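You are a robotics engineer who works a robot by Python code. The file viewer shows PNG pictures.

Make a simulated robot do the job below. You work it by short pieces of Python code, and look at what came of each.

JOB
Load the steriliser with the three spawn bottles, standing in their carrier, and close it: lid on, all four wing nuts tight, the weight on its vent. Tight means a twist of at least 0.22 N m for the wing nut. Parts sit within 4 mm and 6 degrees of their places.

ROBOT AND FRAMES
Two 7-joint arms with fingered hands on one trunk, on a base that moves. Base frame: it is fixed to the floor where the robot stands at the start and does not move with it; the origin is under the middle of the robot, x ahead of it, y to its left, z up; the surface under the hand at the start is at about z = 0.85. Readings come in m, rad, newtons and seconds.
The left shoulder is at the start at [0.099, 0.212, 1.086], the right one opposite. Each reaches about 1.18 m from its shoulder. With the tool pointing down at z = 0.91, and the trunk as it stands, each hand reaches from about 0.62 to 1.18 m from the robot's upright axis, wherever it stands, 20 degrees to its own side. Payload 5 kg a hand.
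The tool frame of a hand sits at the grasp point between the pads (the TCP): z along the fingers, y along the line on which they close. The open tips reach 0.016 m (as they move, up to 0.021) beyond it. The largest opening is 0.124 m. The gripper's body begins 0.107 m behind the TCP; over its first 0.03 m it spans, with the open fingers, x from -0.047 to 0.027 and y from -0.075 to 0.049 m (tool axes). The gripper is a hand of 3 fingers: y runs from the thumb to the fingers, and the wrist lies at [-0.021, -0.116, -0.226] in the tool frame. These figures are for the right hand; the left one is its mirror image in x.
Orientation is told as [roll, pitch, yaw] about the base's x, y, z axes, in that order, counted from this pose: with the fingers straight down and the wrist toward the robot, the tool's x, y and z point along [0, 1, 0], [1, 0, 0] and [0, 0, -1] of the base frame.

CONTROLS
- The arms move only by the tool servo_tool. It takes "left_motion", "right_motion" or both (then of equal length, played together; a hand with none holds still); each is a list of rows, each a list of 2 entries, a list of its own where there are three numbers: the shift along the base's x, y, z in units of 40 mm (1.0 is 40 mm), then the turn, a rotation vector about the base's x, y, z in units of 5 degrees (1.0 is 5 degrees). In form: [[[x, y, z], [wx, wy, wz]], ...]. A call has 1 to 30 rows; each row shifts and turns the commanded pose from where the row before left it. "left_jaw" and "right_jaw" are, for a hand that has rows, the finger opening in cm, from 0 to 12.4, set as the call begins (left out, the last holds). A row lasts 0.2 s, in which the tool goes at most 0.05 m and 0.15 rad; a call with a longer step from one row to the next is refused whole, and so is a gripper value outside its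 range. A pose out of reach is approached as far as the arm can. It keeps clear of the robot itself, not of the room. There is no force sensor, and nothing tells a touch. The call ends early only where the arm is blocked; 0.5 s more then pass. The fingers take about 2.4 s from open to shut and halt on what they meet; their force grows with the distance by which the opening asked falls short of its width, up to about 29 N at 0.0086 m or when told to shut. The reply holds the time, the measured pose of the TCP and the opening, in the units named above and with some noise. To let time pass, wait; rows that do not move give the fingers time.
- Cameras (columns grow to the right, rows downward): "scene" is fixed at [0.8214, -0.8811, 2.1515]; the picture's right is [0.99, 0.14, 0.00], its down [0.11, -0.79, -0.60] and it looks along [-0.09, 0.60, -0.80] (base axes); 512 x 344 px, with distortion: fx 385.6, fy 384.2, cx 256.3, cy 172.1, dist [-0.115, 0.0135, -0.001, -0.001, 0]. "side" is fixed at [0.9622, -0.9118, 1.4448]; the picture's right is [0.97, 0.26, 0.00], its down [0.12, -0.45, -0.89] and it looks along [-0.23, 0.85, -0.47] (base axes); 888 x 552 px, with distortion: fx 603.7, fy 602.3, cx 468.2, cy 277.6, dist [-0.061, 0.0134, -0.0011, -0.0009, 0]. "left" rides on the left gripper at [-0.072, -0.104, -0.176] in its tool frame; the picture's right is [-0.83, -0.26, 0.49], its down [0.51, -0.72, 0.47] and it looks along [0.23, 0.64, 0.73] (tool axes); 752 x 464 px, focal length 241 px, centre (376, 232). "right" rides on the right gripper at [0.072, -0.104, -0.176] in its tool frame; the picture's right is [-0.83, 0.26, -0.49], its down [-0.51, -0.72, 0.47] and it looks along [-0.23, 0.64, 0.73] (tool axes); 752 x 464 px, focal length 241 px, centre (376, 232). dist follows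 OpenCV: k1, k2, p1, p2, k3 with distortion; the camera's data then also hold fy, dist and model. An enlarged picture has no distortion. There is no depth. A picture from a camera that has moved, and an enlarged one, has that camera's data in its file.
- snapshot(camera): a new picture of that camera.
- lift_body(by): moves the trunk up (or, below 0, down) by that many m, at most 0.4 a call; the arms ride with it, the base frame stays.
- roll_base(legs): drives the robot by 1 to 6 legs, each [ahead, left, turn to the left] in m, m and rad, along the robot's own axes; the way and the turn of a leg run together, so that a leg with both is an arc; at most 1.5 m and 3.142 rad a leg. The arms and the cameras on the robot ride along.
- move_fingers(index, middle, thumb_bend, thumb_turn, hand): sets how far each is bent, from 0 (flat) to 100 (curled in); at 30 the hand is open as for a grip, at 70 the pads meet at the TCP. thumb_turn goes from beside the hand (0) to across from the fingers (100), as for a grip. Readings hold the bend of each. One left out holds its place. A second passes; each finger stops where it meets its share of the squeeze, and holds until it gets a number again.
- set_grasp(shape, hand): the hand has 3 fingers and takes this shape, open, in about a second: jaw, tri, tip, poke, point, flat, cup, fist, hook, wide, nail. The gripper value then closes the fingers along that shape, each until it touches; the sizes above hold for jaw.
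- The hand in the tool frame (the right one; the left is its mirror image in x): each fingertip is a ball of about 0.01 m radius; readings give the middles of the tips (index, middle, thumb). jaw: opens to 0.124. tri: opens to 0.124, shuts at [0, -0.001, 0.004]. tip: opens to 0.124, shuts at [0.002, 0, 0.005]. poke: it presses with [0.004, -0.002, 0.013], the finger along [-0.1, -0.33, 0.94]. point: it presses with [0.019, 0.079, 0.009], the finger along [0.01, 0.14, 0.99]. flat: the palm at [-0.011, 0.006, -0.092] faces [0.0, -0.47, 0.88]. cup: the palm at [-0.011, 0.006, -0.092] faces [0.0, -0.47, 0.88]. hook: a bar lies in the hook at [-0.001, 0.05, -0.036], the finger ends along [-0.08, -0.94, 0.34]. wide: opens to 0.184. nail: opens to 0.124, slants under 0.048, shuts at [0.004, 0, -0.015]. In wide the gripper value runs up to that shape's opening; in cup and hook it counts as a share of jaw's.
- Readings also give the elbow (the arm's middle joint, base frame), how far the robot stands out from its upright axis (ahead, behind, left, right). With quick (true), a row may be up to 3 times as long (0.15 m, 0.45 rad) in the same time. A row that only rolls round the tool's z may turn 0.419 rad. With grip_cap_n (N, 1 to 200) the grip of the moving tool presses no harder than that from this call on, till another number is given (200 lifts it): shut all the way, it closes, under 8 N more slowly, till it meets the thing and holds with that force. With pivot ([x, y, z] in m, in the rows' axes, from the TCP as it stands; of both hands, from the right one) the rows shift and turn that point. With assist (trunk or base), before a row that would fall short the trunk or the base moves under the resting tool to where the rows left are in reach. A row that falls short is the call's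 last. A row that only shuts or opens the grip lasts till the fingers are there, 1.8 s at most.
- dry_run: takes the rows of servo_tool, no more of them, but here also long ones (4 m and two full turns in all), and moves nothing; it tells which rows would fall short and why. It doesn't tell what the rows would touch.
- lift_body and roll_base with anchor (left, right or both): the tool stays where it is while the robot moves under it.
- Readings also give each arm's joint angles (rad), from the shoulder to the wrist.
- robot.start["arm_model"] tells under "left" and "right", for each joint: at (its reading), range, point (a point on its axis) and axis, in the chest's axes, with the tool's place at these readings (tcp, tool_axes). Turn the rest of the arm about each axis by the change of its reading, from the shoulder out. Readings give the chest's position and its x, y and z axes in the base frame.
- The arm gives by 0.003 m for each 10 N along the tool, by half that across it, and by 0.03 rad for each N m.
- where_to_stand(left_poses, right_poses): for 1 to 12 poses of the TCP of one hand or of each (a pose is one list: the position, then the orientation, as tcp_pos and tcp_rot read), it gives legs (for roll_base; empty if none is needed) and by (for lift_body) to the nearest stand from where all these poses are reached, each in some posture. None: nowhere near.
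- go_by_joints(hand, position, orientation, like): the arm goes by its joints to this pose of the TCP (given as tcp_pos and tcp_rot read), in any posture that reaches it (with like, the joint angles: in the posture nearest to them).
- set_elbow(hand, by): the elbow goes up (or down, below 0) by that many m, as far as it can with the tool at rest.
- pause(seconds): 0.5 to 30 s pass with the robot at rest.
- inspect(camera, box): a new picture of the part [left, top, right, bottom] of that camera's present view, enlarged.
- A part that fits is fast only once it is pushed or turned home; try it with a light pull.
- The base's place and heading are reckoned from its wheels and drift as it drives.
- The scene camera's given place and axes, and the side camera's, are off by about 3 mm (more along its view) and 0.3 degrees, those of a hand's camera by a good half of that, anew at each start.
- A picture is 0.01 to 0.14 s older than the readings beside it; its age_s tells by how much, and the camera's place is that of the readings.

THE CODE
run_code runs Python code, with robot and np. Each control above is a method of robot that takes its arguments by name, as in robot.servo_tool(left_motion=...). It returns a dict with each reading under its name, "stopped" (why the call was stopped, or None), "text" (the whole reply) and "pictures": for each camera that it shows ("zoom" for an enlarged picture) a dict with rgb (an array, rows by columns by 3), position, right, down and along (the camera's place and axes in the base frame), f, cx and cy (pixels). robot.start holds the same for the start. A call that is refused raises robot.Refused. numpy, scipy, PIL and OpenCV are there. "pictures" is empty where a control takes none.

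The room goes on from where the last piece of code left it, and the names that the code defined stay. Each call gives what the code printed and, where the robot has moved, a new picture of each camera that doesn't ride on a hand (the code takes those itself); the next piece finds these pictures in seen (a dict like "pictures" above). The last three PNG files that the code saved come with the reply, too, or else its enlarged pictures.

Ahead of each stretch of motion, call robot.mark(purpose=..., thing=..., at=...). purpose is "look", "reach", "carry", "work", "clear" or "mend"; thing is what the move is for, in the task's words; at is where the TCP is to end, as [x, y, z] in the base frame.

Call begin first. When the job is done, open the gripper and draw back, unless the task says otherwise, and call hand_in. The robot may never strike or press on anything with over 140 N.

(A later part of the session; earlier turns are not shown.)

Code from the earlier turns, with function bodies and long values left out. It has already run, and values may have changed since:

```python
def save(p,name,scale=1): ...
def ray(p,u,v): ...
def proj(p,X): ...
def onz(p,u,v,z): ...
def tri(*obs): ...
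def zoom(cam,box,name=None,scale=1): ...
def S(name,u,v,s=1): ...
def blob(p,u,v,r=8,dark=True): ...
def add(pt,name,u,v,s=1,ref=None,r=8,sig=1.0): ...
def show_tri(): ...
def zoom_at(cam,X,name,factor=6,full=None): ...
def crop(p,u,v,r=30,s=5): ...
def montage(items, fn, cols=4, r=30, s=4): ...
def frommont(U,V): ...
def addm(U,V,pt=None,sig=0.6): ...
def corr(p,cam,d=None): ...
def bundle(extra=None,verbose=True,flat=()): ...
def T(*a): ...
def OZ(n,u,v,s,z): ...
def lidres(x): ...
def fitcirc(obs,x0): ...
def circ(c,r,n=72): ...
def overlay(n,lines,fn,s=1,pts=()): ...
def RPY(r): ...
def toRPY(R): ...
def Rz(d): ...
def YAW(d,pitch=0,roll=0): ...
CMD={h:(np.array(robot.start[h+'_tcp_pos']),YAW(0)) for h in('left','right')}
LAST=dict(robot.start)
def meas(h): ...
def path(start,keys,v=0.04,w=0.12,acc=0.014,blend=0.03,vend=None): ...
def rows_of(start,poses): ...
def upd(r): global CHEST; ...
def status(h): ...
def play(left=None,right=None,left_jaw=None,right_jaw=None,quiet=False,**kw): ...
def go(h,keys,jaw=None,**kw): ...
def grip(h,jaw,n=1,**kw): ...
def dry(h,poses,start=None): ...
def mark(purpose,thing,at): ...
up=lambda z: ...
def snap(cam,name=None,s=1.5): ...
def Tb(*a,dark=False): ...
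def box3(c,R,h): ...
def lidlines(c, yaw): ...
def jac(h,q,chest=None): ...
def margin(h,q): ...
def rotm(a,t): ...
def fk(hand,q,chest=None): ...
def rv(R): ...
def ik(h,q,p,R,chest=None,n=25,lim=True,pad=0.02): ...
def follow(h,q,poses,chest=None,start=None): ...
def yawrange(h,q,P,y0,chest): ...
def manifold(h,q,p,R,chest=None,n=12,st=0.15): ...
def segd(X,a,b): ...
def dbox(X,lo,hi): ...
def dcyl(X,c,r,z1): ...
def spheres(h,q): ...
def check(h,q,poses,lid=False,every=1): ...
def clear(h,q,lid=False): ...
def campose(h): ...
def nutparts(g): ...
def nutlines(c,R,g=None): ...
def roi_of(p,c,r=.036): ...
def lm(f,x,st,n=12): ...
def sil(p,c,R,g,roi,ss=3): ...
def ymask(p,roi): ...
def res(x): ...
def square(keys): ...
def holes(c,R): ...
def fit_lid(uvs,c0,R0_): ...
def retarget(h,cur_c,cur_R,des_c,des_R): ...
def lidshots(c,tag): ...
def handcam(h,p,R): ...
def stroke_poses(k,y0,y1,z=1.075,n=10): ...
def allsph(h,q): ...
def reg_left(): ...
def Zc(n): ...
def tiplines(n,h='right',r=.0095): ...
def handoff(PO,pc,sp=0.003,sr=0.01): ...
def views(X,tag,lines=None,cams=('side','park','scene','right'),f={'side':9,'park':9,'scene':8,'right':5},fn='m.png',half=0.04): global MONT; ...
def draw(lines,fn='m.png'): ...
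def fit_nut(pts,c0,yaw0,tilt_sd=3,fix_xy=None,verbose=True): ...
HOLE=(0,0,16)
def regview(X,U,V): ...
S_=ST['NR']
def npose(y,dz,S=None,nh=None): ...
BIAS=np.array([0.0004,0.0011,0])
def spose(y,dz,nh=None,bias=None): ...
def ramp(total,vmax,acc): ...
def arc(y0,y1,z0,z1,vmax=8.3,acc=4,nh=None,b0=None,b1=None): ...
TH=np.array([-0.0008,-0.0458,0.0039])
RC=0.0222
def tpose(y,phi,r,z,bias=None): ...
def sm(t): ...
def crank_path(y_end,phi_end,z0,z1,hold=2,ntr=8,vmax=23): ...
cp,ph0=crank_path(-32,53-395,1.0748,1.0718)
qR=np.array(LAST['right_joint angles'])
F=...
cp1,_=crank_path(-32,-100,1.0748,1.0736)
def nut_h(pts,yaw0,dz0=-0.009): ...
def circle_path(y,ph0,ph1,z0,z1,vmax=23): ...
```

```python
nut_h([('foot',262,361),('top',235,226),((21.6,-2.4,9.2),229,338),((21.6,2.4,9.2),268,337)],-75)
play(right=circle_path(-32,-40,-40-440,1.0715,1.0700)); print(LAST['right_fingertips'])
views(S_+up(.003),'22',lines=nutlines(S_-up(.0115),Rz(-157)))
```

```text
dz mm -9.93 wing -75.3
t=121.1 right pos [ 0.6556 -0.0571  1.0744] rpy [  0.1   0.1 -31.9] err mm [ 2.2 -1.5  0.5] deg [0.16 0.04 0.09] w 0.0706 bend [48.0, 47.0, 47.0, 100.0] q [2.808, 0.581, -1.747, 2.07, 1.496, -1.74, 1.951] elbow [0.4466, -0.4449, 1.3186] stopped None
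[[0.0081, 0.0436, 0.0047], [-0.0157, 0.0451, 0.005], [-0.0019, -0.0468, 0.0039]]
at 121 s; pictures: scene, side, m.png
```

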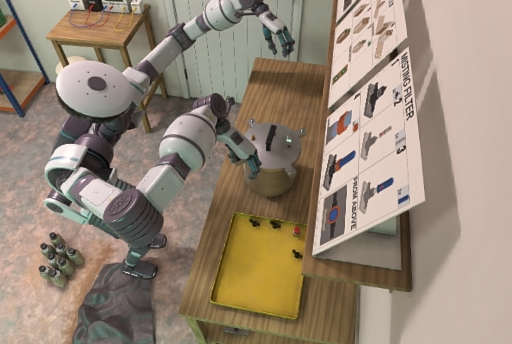

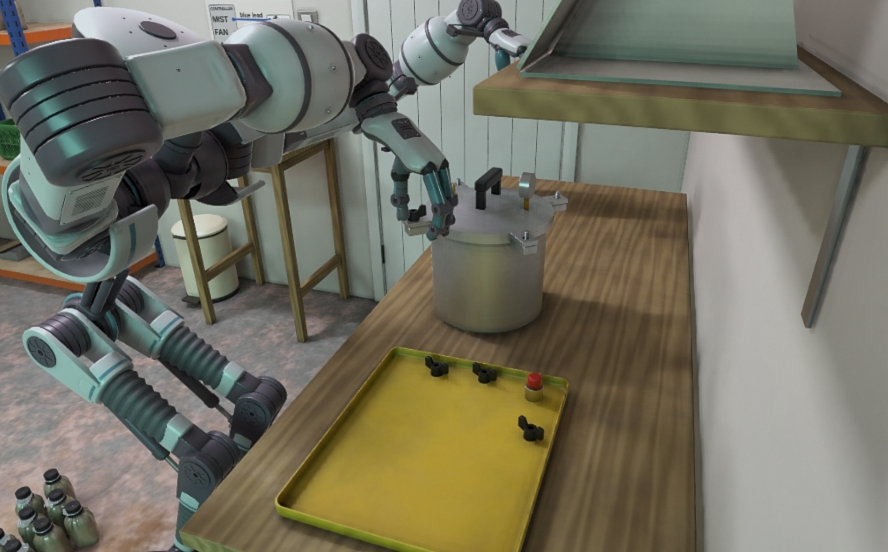

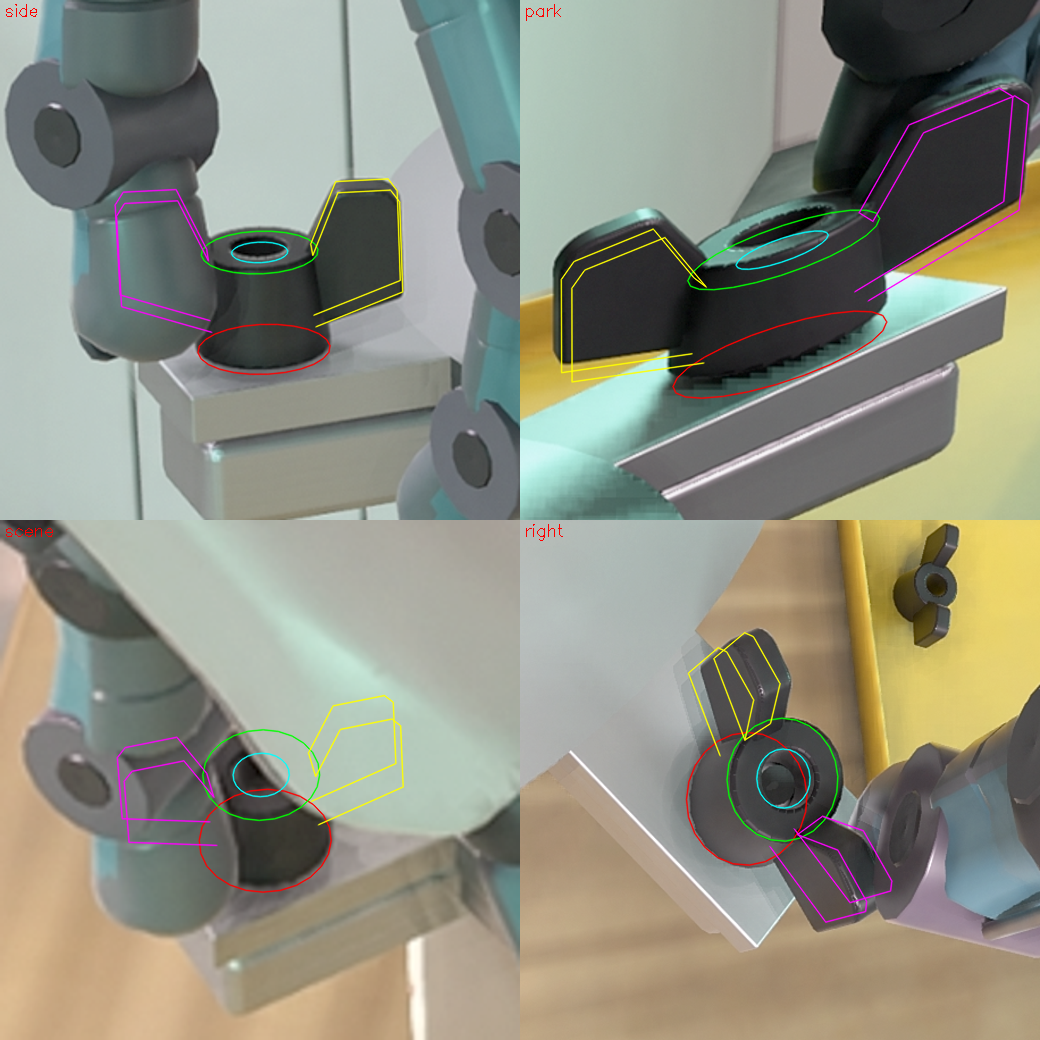

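```python
nut_h([(HOLE,260,246),('foot',264,370),((-21.6,2.4,9.2),403,292),('top',260,226)],-163)
def Tm(*a): 
    ob=[frommont(*x) for x in a]; X,e=tri(*[(Zc(n),u,v) for _,n,u,v in ob]); return X,e*1000
print(Tm((192,399),(214,938)),Tm((135,336),(131,819)),S_)
q=zoom_at('side',S_-up(.011),'s_g',14); save(q,'o1.png')
q=zoom_at('left',S_-up(.011),'p_g',14); save(q,'o2.png')
```

```text
dz mm -10.73 wing -162.0
(array([ 0.621 , -0.0311,  1.051 ]), array([0.0926, 0.0926])) (array([ 0.6041, -0.0101,  1.0513]), array([0.2295, 0.2295])) [ 0.6257 -0.0117  1.0636]
at 121 s; pictures: o1.png, o2.png
```

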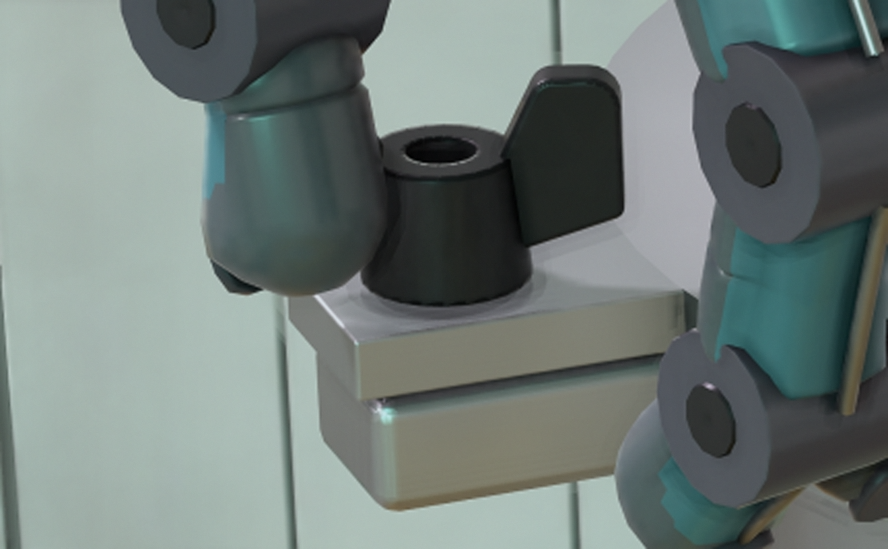

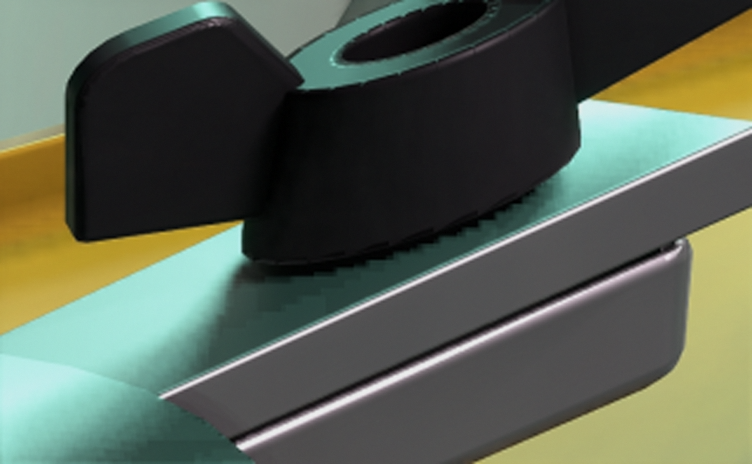

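```python
play(right=circle_path(-32,-120,-120-300,1.0700,1.0692)); print(LAST['right_fingertips'])
views(S_+up(.003),'23',lines=nutlines(S_-up(.0124),Rz(-100)))
q=zoom_at('left',S_-up(.011),'p_g2',14); save(q,'o2.png')
```

```text
t=125.3 right pos [ 0.6771 -0.0559  1.0717] rpy [  0.1   0.1 -32.2] err mm [ 1.5 -0.3 -1.4] deg [ 0.11  0.07 -0.2 ] w 0.0698 bend [48.0, 47.0, 48.0, 100.0] q [2.784, 0.572, -1.756, 2.021, 1.468, -1.728, 1.92] elbow [0.4558, -0.4409, 1.3147] stopped None
[[0.0081, 0.0436, 0.0047], [-0.0157, 0.0451, 0.005], [-0.0005, -0.0457, 0.0044]]
at 125 s; pictures: scene, side, m.png, o2.png
```

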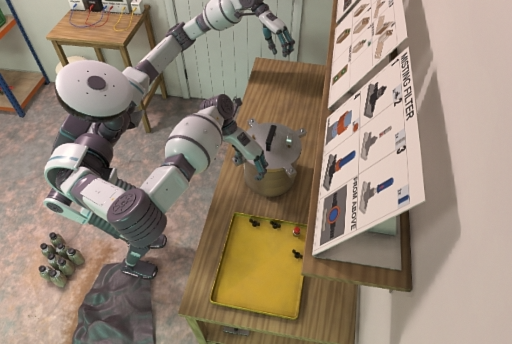

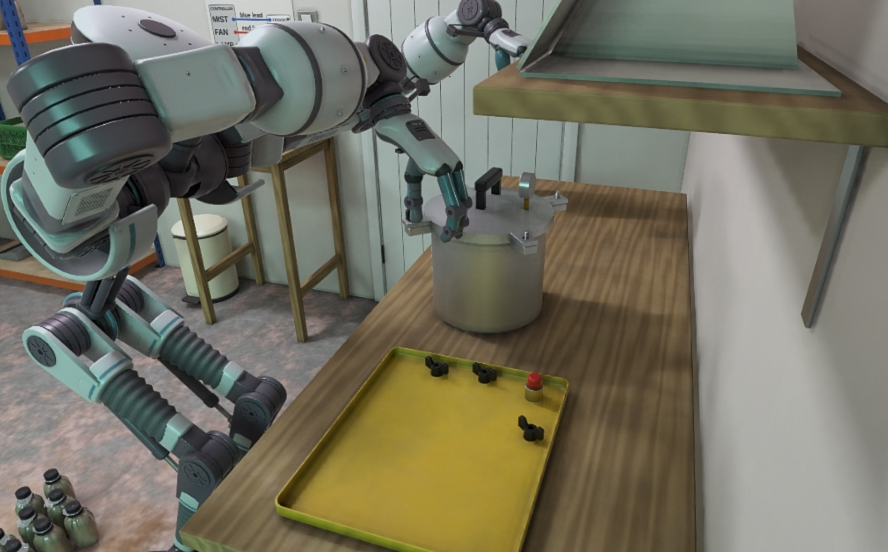

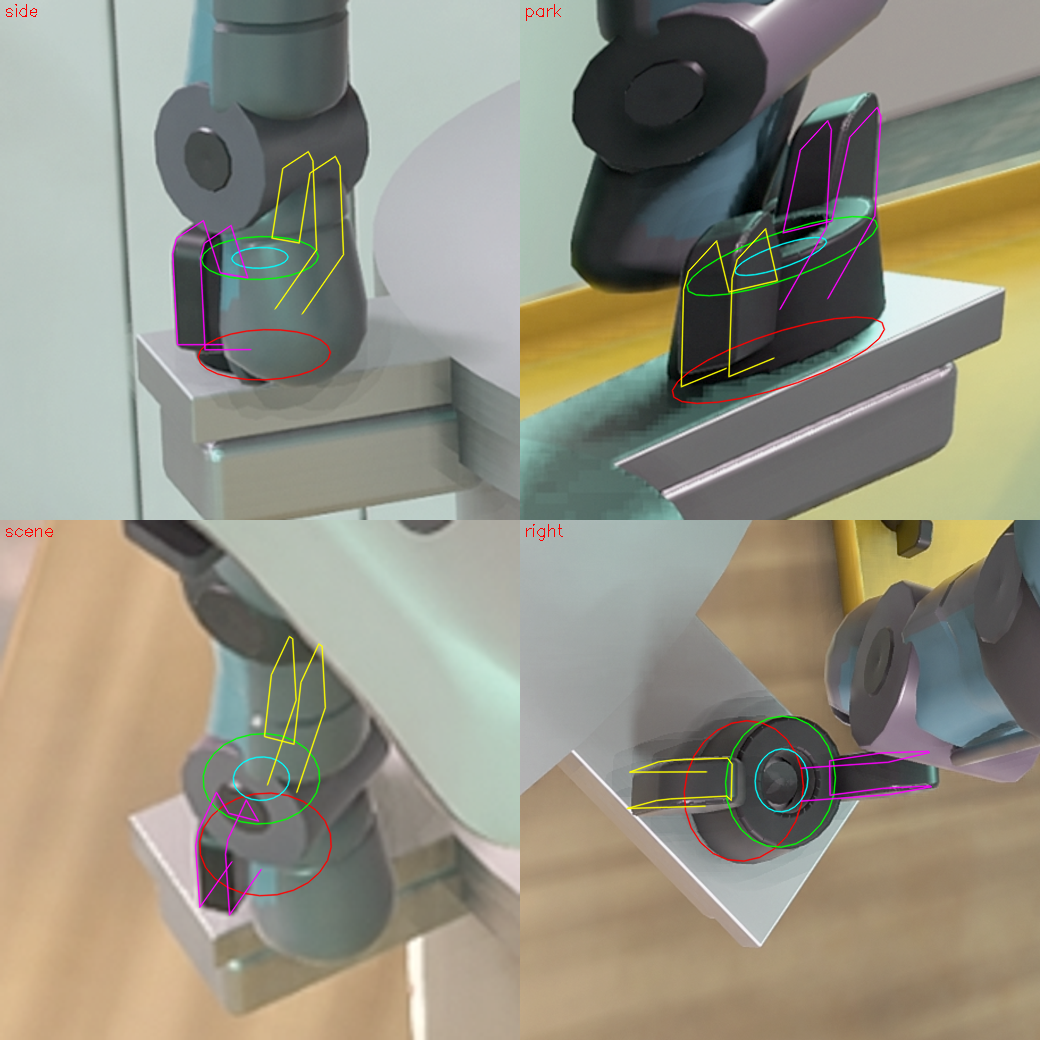

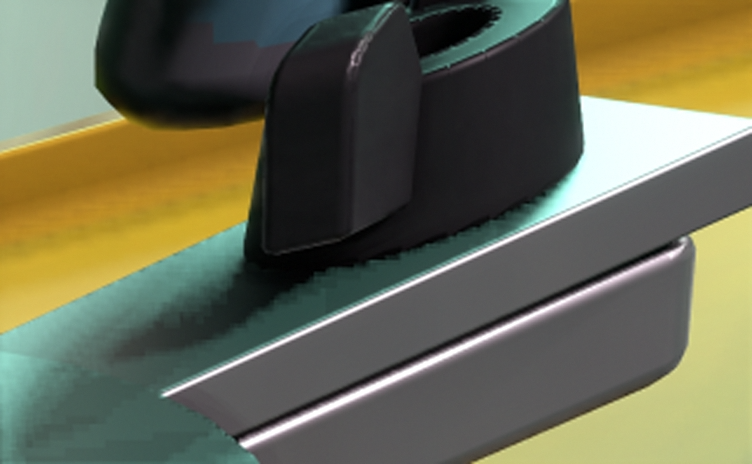

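```python
NHg=np.array([-0.0048,0.002,0.0180])
pg,Rg=spose(-12,-0.0122,NHg); p0,R0_=CMD['right']
mark('reach','wing nut',pg)
away=np.array([np.cos(np.radians(-30)),np.sin(np.radians(-30)),0])*0.003
go('right',[(p0+away+up(.026),R0_,0.012,0.012),(pg+up(.028),Rg,0.016,0.012),(pg,Rg,0.01)],acc=0.008,jaw=5.0)
grip('right',0,grip_cap_n=200); print(LAST['right_fingertips'])
views(S_+up(.003),'24',lines=nutlines(S_-up(.0124),Rz(-100)))
```

```text
t=128.7 right pos [ 0.6248 -0.0081  1.0694] rpy [ -0.1  -0.1 -11.9] err mm [ 0.5 -0.4  0. ] deg [-0.14 -0.09  0.14] w 0.0495 bend [54.0, 54.0, 54.0, 100.0] q [2.726, 0.583, -1.625, 2.147, 1.428, -1.651, 1.735] elbow [0.4627, -0.4457, 1.2937] stopped None
t=130.8 right pos [ 0.6246 -0.0076  1.0689] rpy [ -0.2  -0.2 -11.7] err mm [ 0.3  0.1 -0.5] deg [-0.27 -0.18  0.25] w 0.0087 bend [70.0, 68.0, 66.0, 100.0] q [2.726, 0.581, -1.625, 2.147, 1.426, -1.651, 1.735] elbow [0.4627, -0.4457, 1.2937] stopped None
[[0.0094, 0.0106, 0.0038], [-0.0163, 0.0132, 0.003], [0.0007, -0.0147, 0.0029]]
at 131 s; pictures: scene, side, m.png
```

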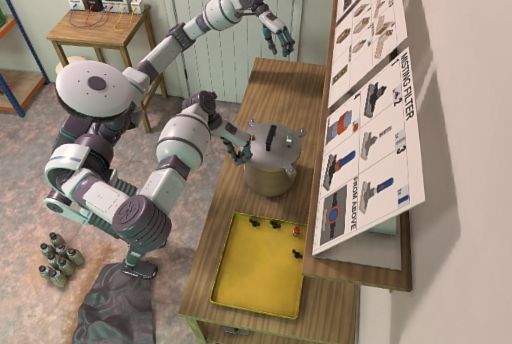

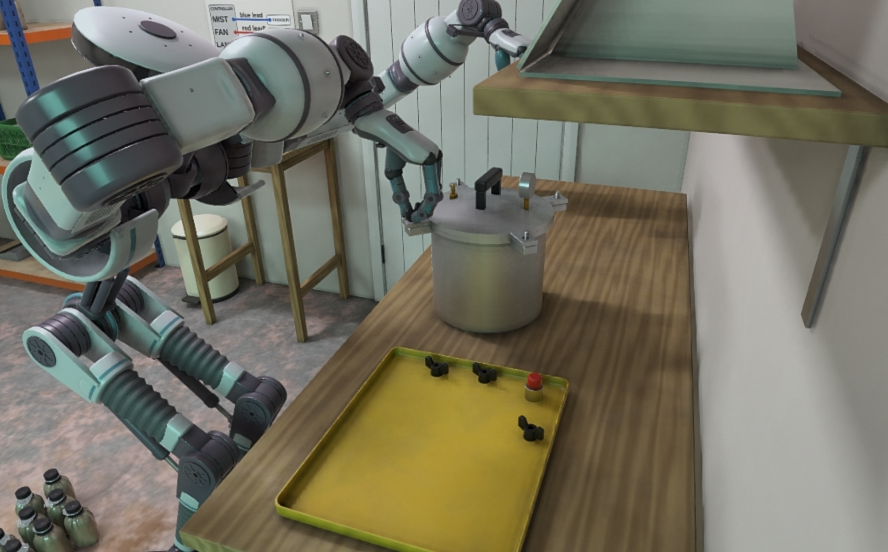

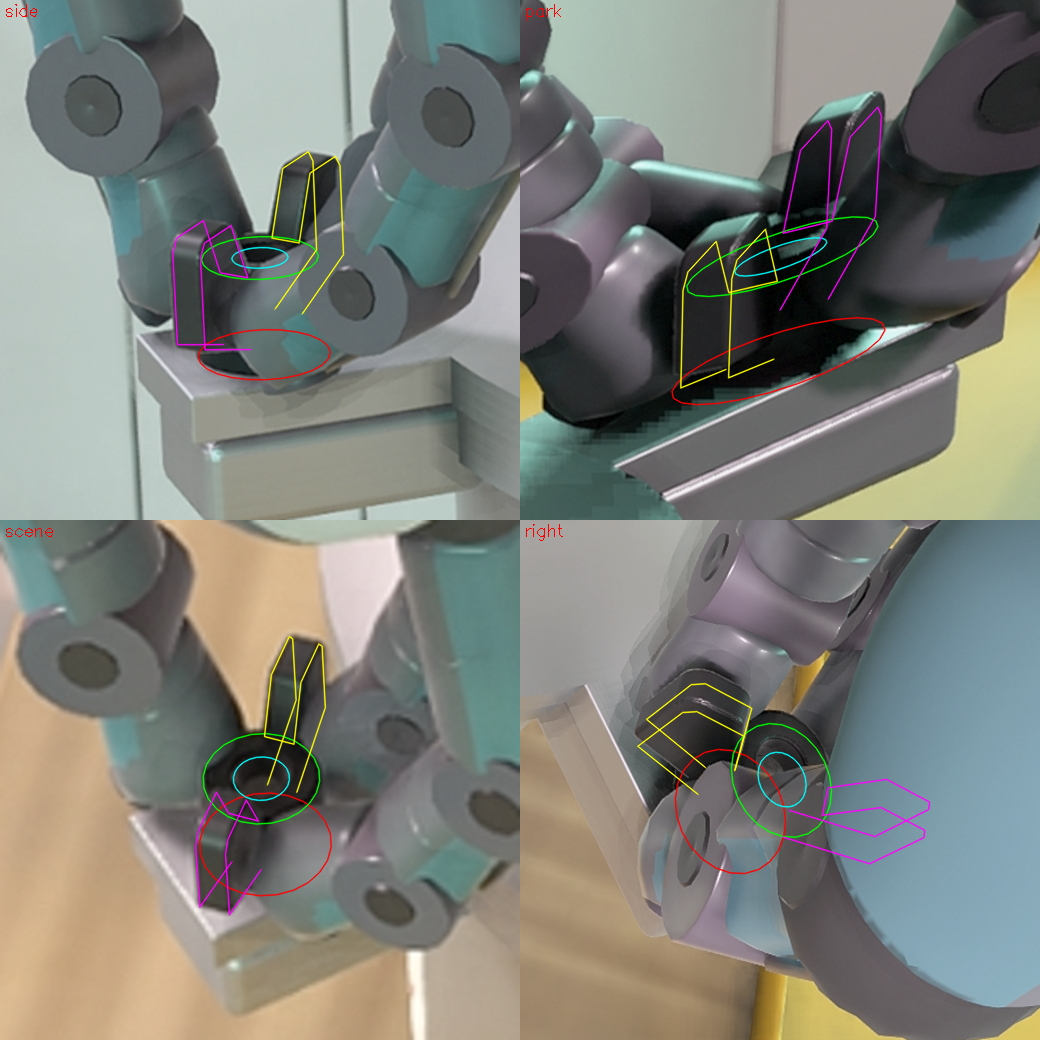

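```python
mark('work','wing nut',spose(-80,-0.0122,NHg)[0])
play(right=arc(-12,-47,-0.0122,-0.0122,vmax=6,nh=NHg)); print(LAST['right_fingertips'])
views(S_+up(.003),'25',lines=nutlines(S_-up(.0124),Rz(-135)))
```

```text
t=132.7 right pos [ 0.628  -0.0084  1.07  ] rpy [  0.3  -0.2 -46.9] err mm [ 0.6 -0.3  0.6] deg [ 0.07 -0.33  0.08] w 0.0054 bend [71.0, 68.0, 67.0, 100.0] q [2.768, 0.428, -1.691, 2.014, 1.607, -1.916, 2.286] elbow [0.4834, -0.3753, 1.3217] stopped None
[[0.0103, 0.0081, 0.0038], [-0.0149, 0.013, 0.0048], [0.0003, -0.0134, 0.0035]]
at 133 s; pictures: scene, side, m.png
```

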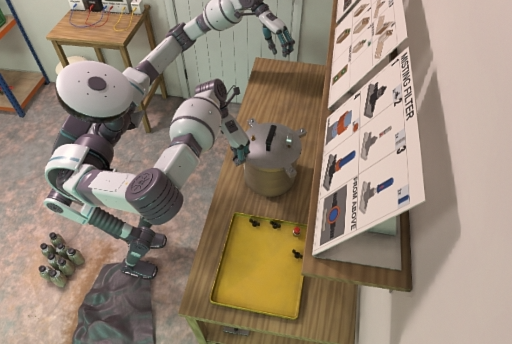

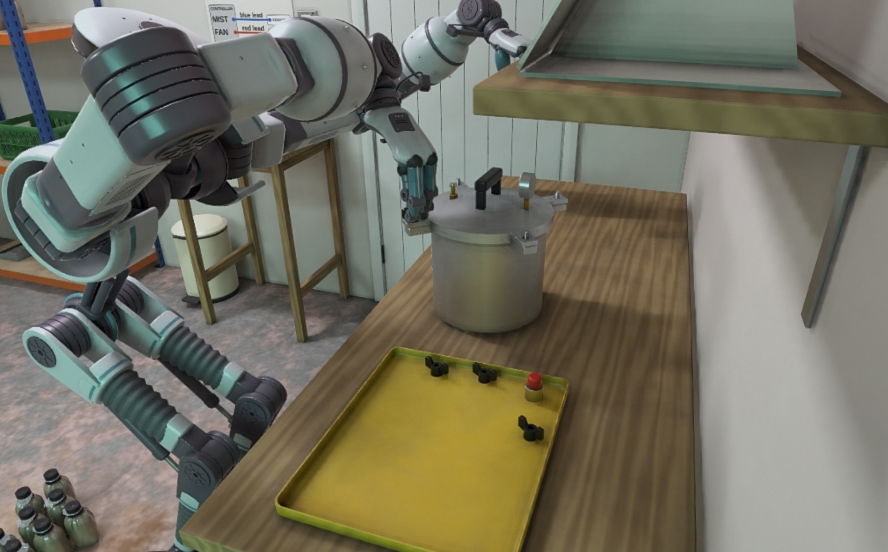

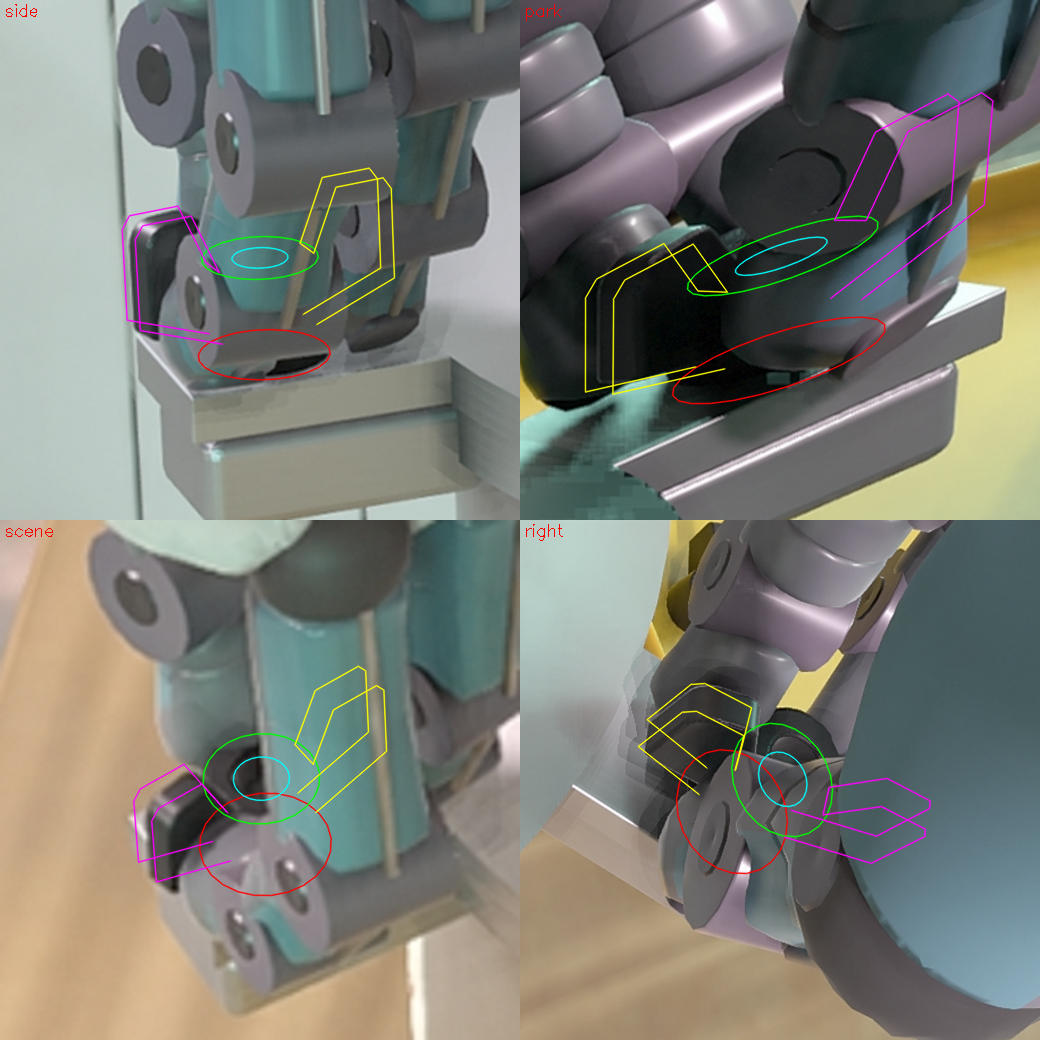

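```python
nut_h([((21.6,2.4,9.2),178,891),((21.6,-2.4,9.2),151,879),((21.6,2.4,9.2),146,338)],-128,-0.012)
play(right=arc(-47,-78,-0.0122,-0.0122,vmax=6,nh=NHg)); print(LAST['right_fingertips'])
views(S_+up(.003),'26',lines=nutlines(S_-up(.0124),Rz(-159)))
```

```text
dz mm -12.43 wing -125.6
t=134.6 right pos [ 0.6307 -0.0098  1.0682] rpy [  0.3  -0.2 -78.2] err mm [ 1.2  0.1 -1.2] deg [-0.17 -0.33 -0.15] w 0.0053 bend [71.0, 68.0, 67.0, 100.0] q [2.81, 0.319, -1.805, 1.847, 1.88, -2.011, 2.742] elbow [0.4831, -0.3302, 1.3485] stopped None
[[0.0082, 0.0082, 0.004], [-0.016, 0.0129, 0.004], [-0.0009, -0.015, 0.0027]]
at 135 s; pictures: scene, side, m.png
```

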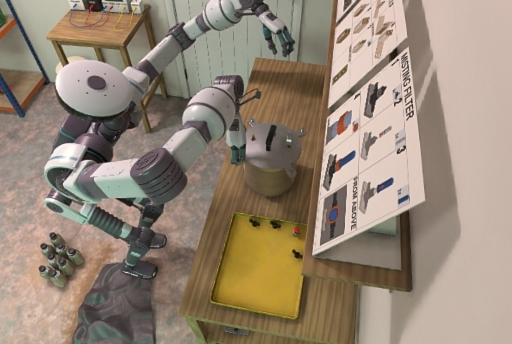

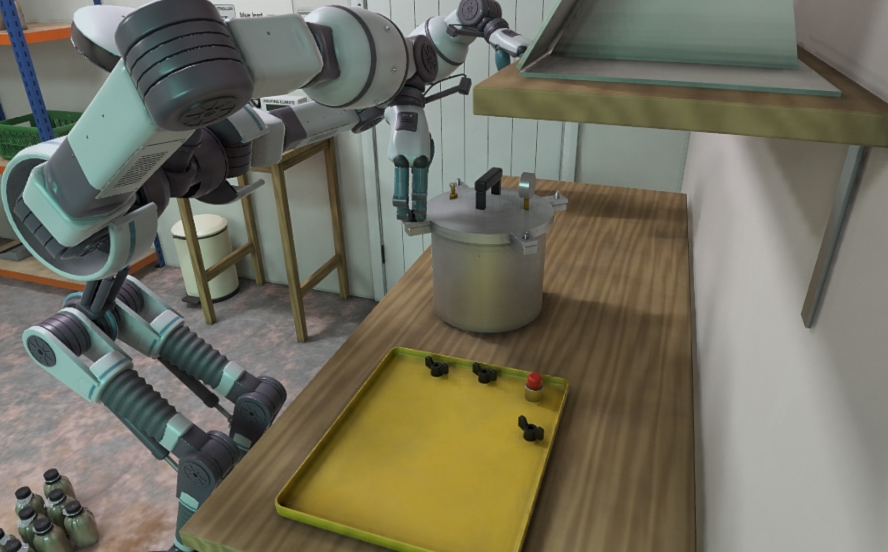

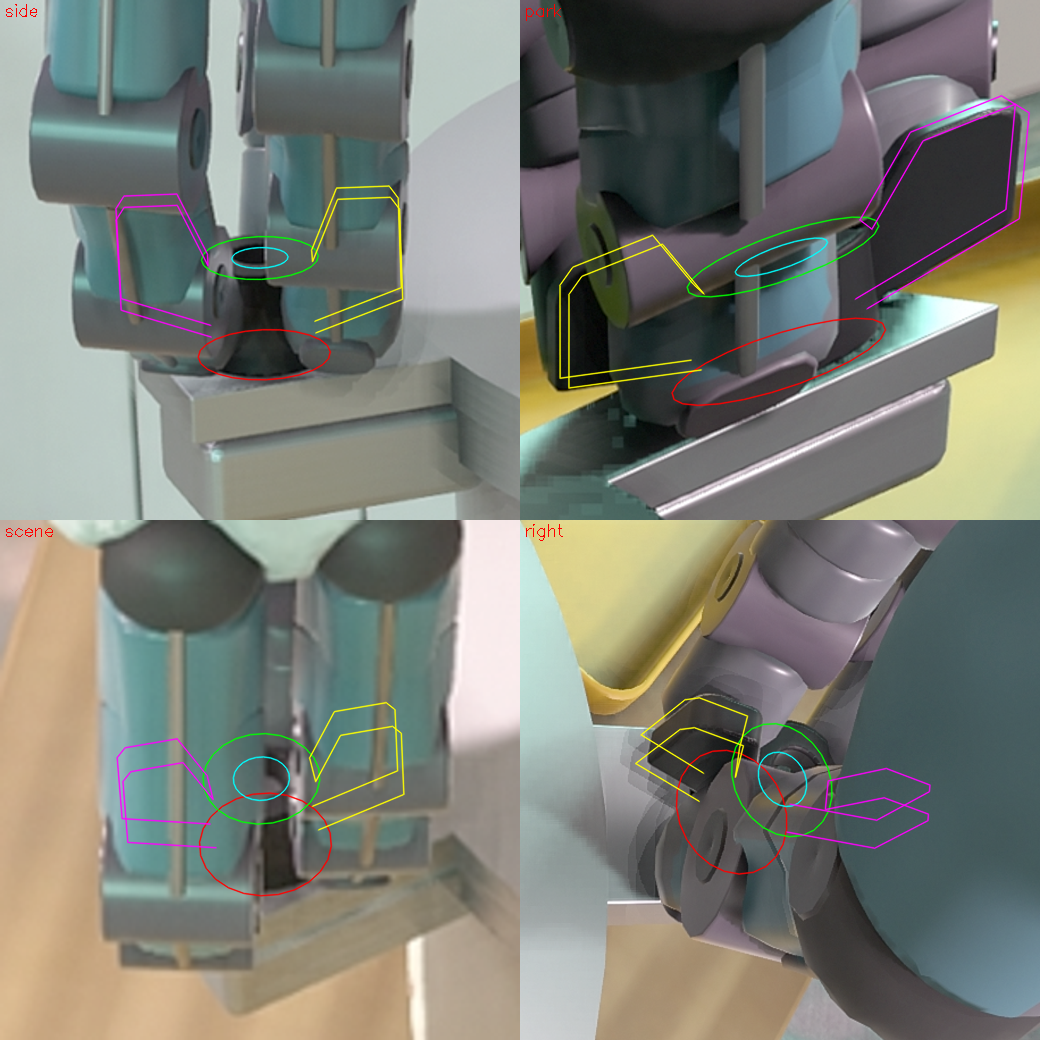

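```python
def swing(y1,dz,nh,hold=3,lift=0.003,vmax=12.5):
    p,R=CMD['right']; y0=np.degrees(toRPY(R)[2]); c=np.r_[S_[:2],S_[2]+dz+0.018+lift]-BIAS
    out=[(p+(c-p)*sm(max(0,i-0.5)/(hold-1.5)),R) for i in range(hold)]
    fr=ramp(y1-y0,vmax,4); out+=[(c,YAW(y0+(y1-y0)*f)) for f in fr]
    pg,Rg=spose(y1,dz,nh); out+=[(c+(pg-c)*t,Rg) for t in(.6,1)]
    return out
sw=swing(102,-0.0124,NHg); mark('reach','wing nut',sw[-1][0]); dry('right',sw)
play(right=sw,right_jaw=5.6)
grip('right',0,grip_cap_n=200); print(LAST['right_fingertips'])
views(S_+up(.003),'27',lines=nutlines(S_-up(.0124),Rz(-159)))
```

```text
every row is in reach
right fingertips at the last pose, as now bent (base frame): [[0.612, -0.01, 1.065], [0.634, 0.0, 1.065], [0.626, -0.031, 1.066]]
t=140.9 right pos [ 0.6223 -0.0173  1.0699] rpy [ -0.1   0.1 101.9] err mm [ 1.3 -1.5  0.7] deg [-0.09 -0.14 -0.13] w 0.0561 bend [52.0, 52.0, 52.0, 100.0] q [2.313, 0.705, -1.25, 1.852, 2.112, -1.374, -0.557] elbow [0.4832, -0.4947, 1.1347] stopped None
t=144.0 right pos [ 0.6212 -0.0175  1.0689] rpy [  0.    0.2 102. ] err mm [ 0.2 -1.7 -0.3] deg [-0.17 -0.04 -0.01] w 0.0099 bend [70.0, 66.0, 68.0, 100.0] q [2.311, 0.705, -1.25, 1.852, 2.114, -1.375, -0.555] elbow [0.4843, -0.4957, 1.1373] stopped None
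[[0.0096, 0.0126, 0.0041], [-0.0159, 0.0169, 0.0043], [0.0005, -0.012, 0.0026]]
at 144 s; pictures: scene, side, m.png
```

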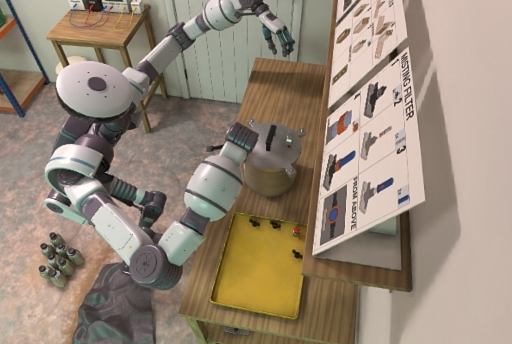

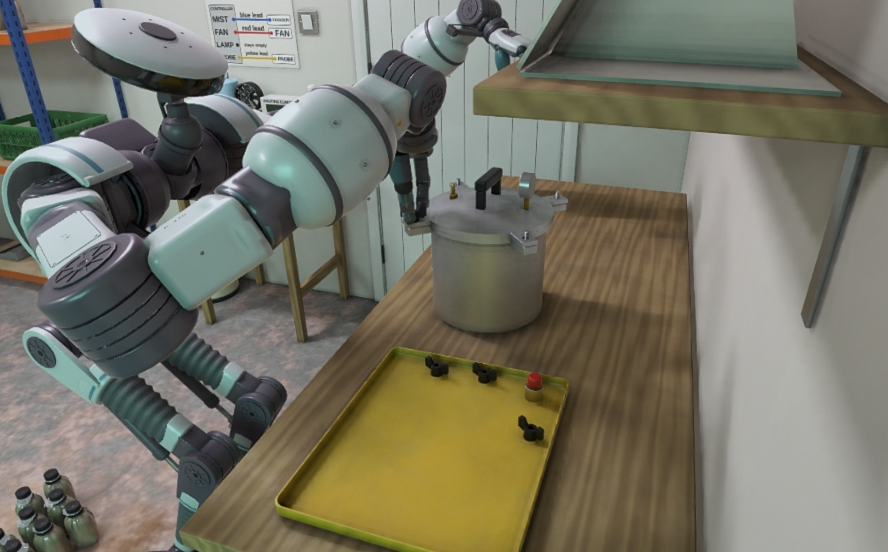

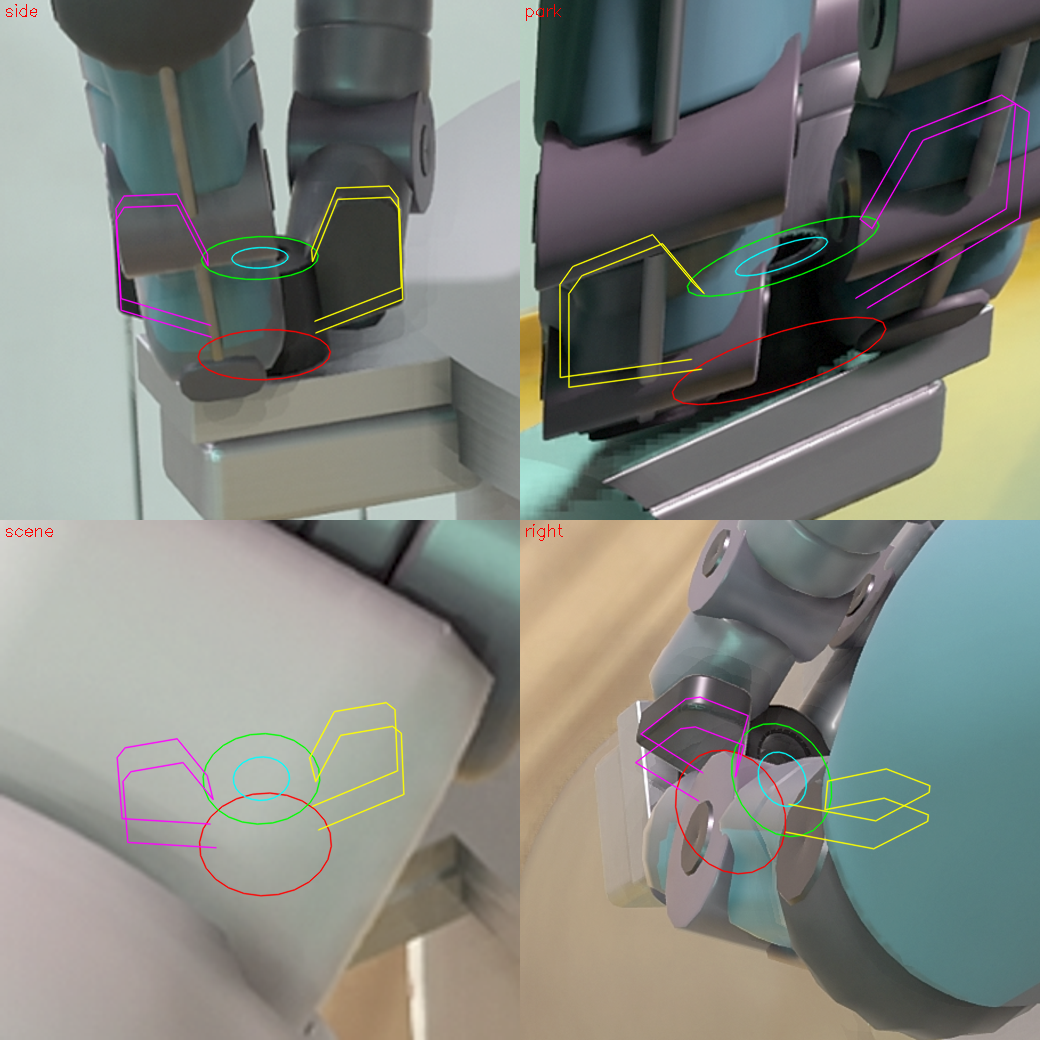

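```python
mark('work','wing nut',spose(40,-0.0124,NHg)[0])
B2_=np.array([0.0004,-0.0002,0])
play(right=arc(102,60,-0.0124,-0.0124,vmax=6,nh=NHg,b1=B2_)); print(LAST['right_fingertips'])
views(S_+up(.003),'28',lines=nutlines(S_-up(.0124),Rz(-200)))
```

```text
t=146.1 right pos [ 0.6189 -0.012   1.0696] rpy [ 0.2  0.  60.1] err mm [-1.2 -1.2  0.4] deg [0.09 0.15 0.1 ] w 0.0078 bend [70.0, 66.0, 69.0, 100.0] q [2.429, 0.796, -1.358, 2.072, 1.719, -1.196, 0.298] elbow [0.447, -0.5278, 1.1749] stopped None
[[0.0078, 0.011, 0.0042], [-0.0163, 0.0163, 0.0041], [0.0005, -0.012, 0.0026]]
at 146 s; pictures: scene, side, m.png
```

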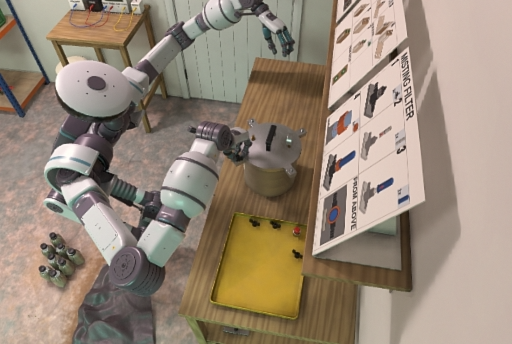

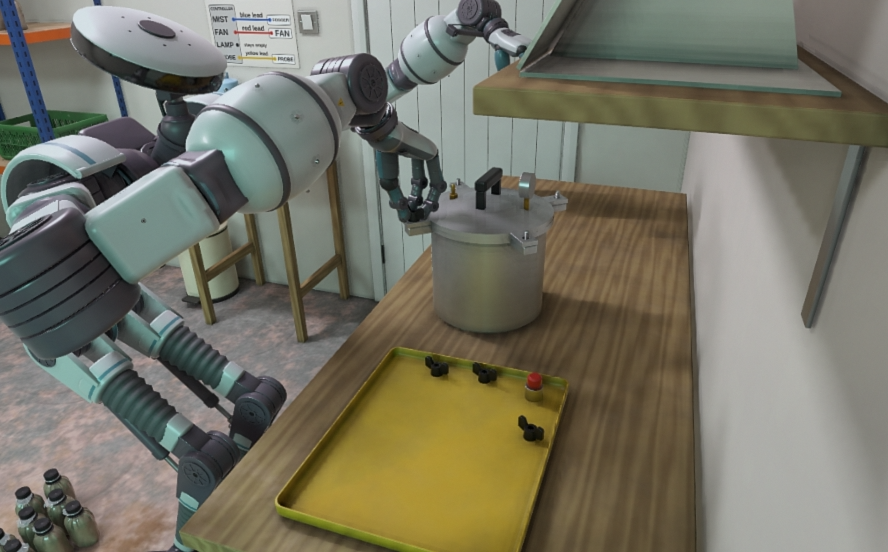

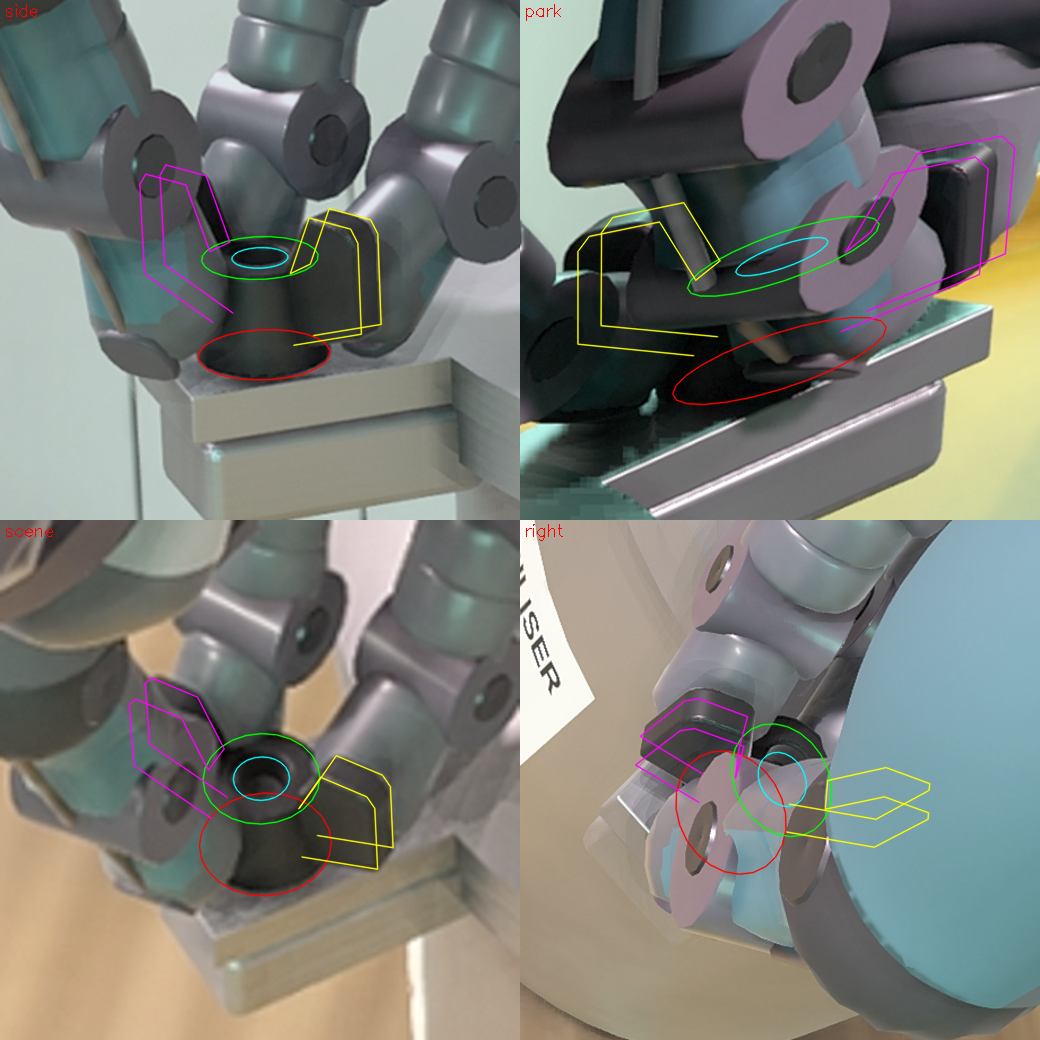

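```python
BIAS=B2_
play(right=arc(60,15,-0.0124,-0.0124,vmax=6,nh=NHg)); print(LAST['right_fingertips'])
views(S_+up(.003),'29',lines=nutlines(S_-up(.0124),Rz(-245)))
```

```text
t=148.3 right pos [ 0.6208 -0.0079  1.0694] rpy [ 0.   0.2 15.1] err mm [-1.3 -0.5  0.2] deg [-0.04  0.17  0.07] w 0.0075 bend [71.0, 66.0, 69.0, 100.0] q [2.594, 0.705, -1.501, 2.182, 1.396, -1.449, 1.255] elbow [0.4547, -0.4948, 1.2418] stopped None
[[0.0088, 0.0089, 0.0037], [-0.0157, 0.0171, 0.0036], [-0.001, -0.0105, 0.0029]]
at 148 s; pictures: scene, side, m.png
```

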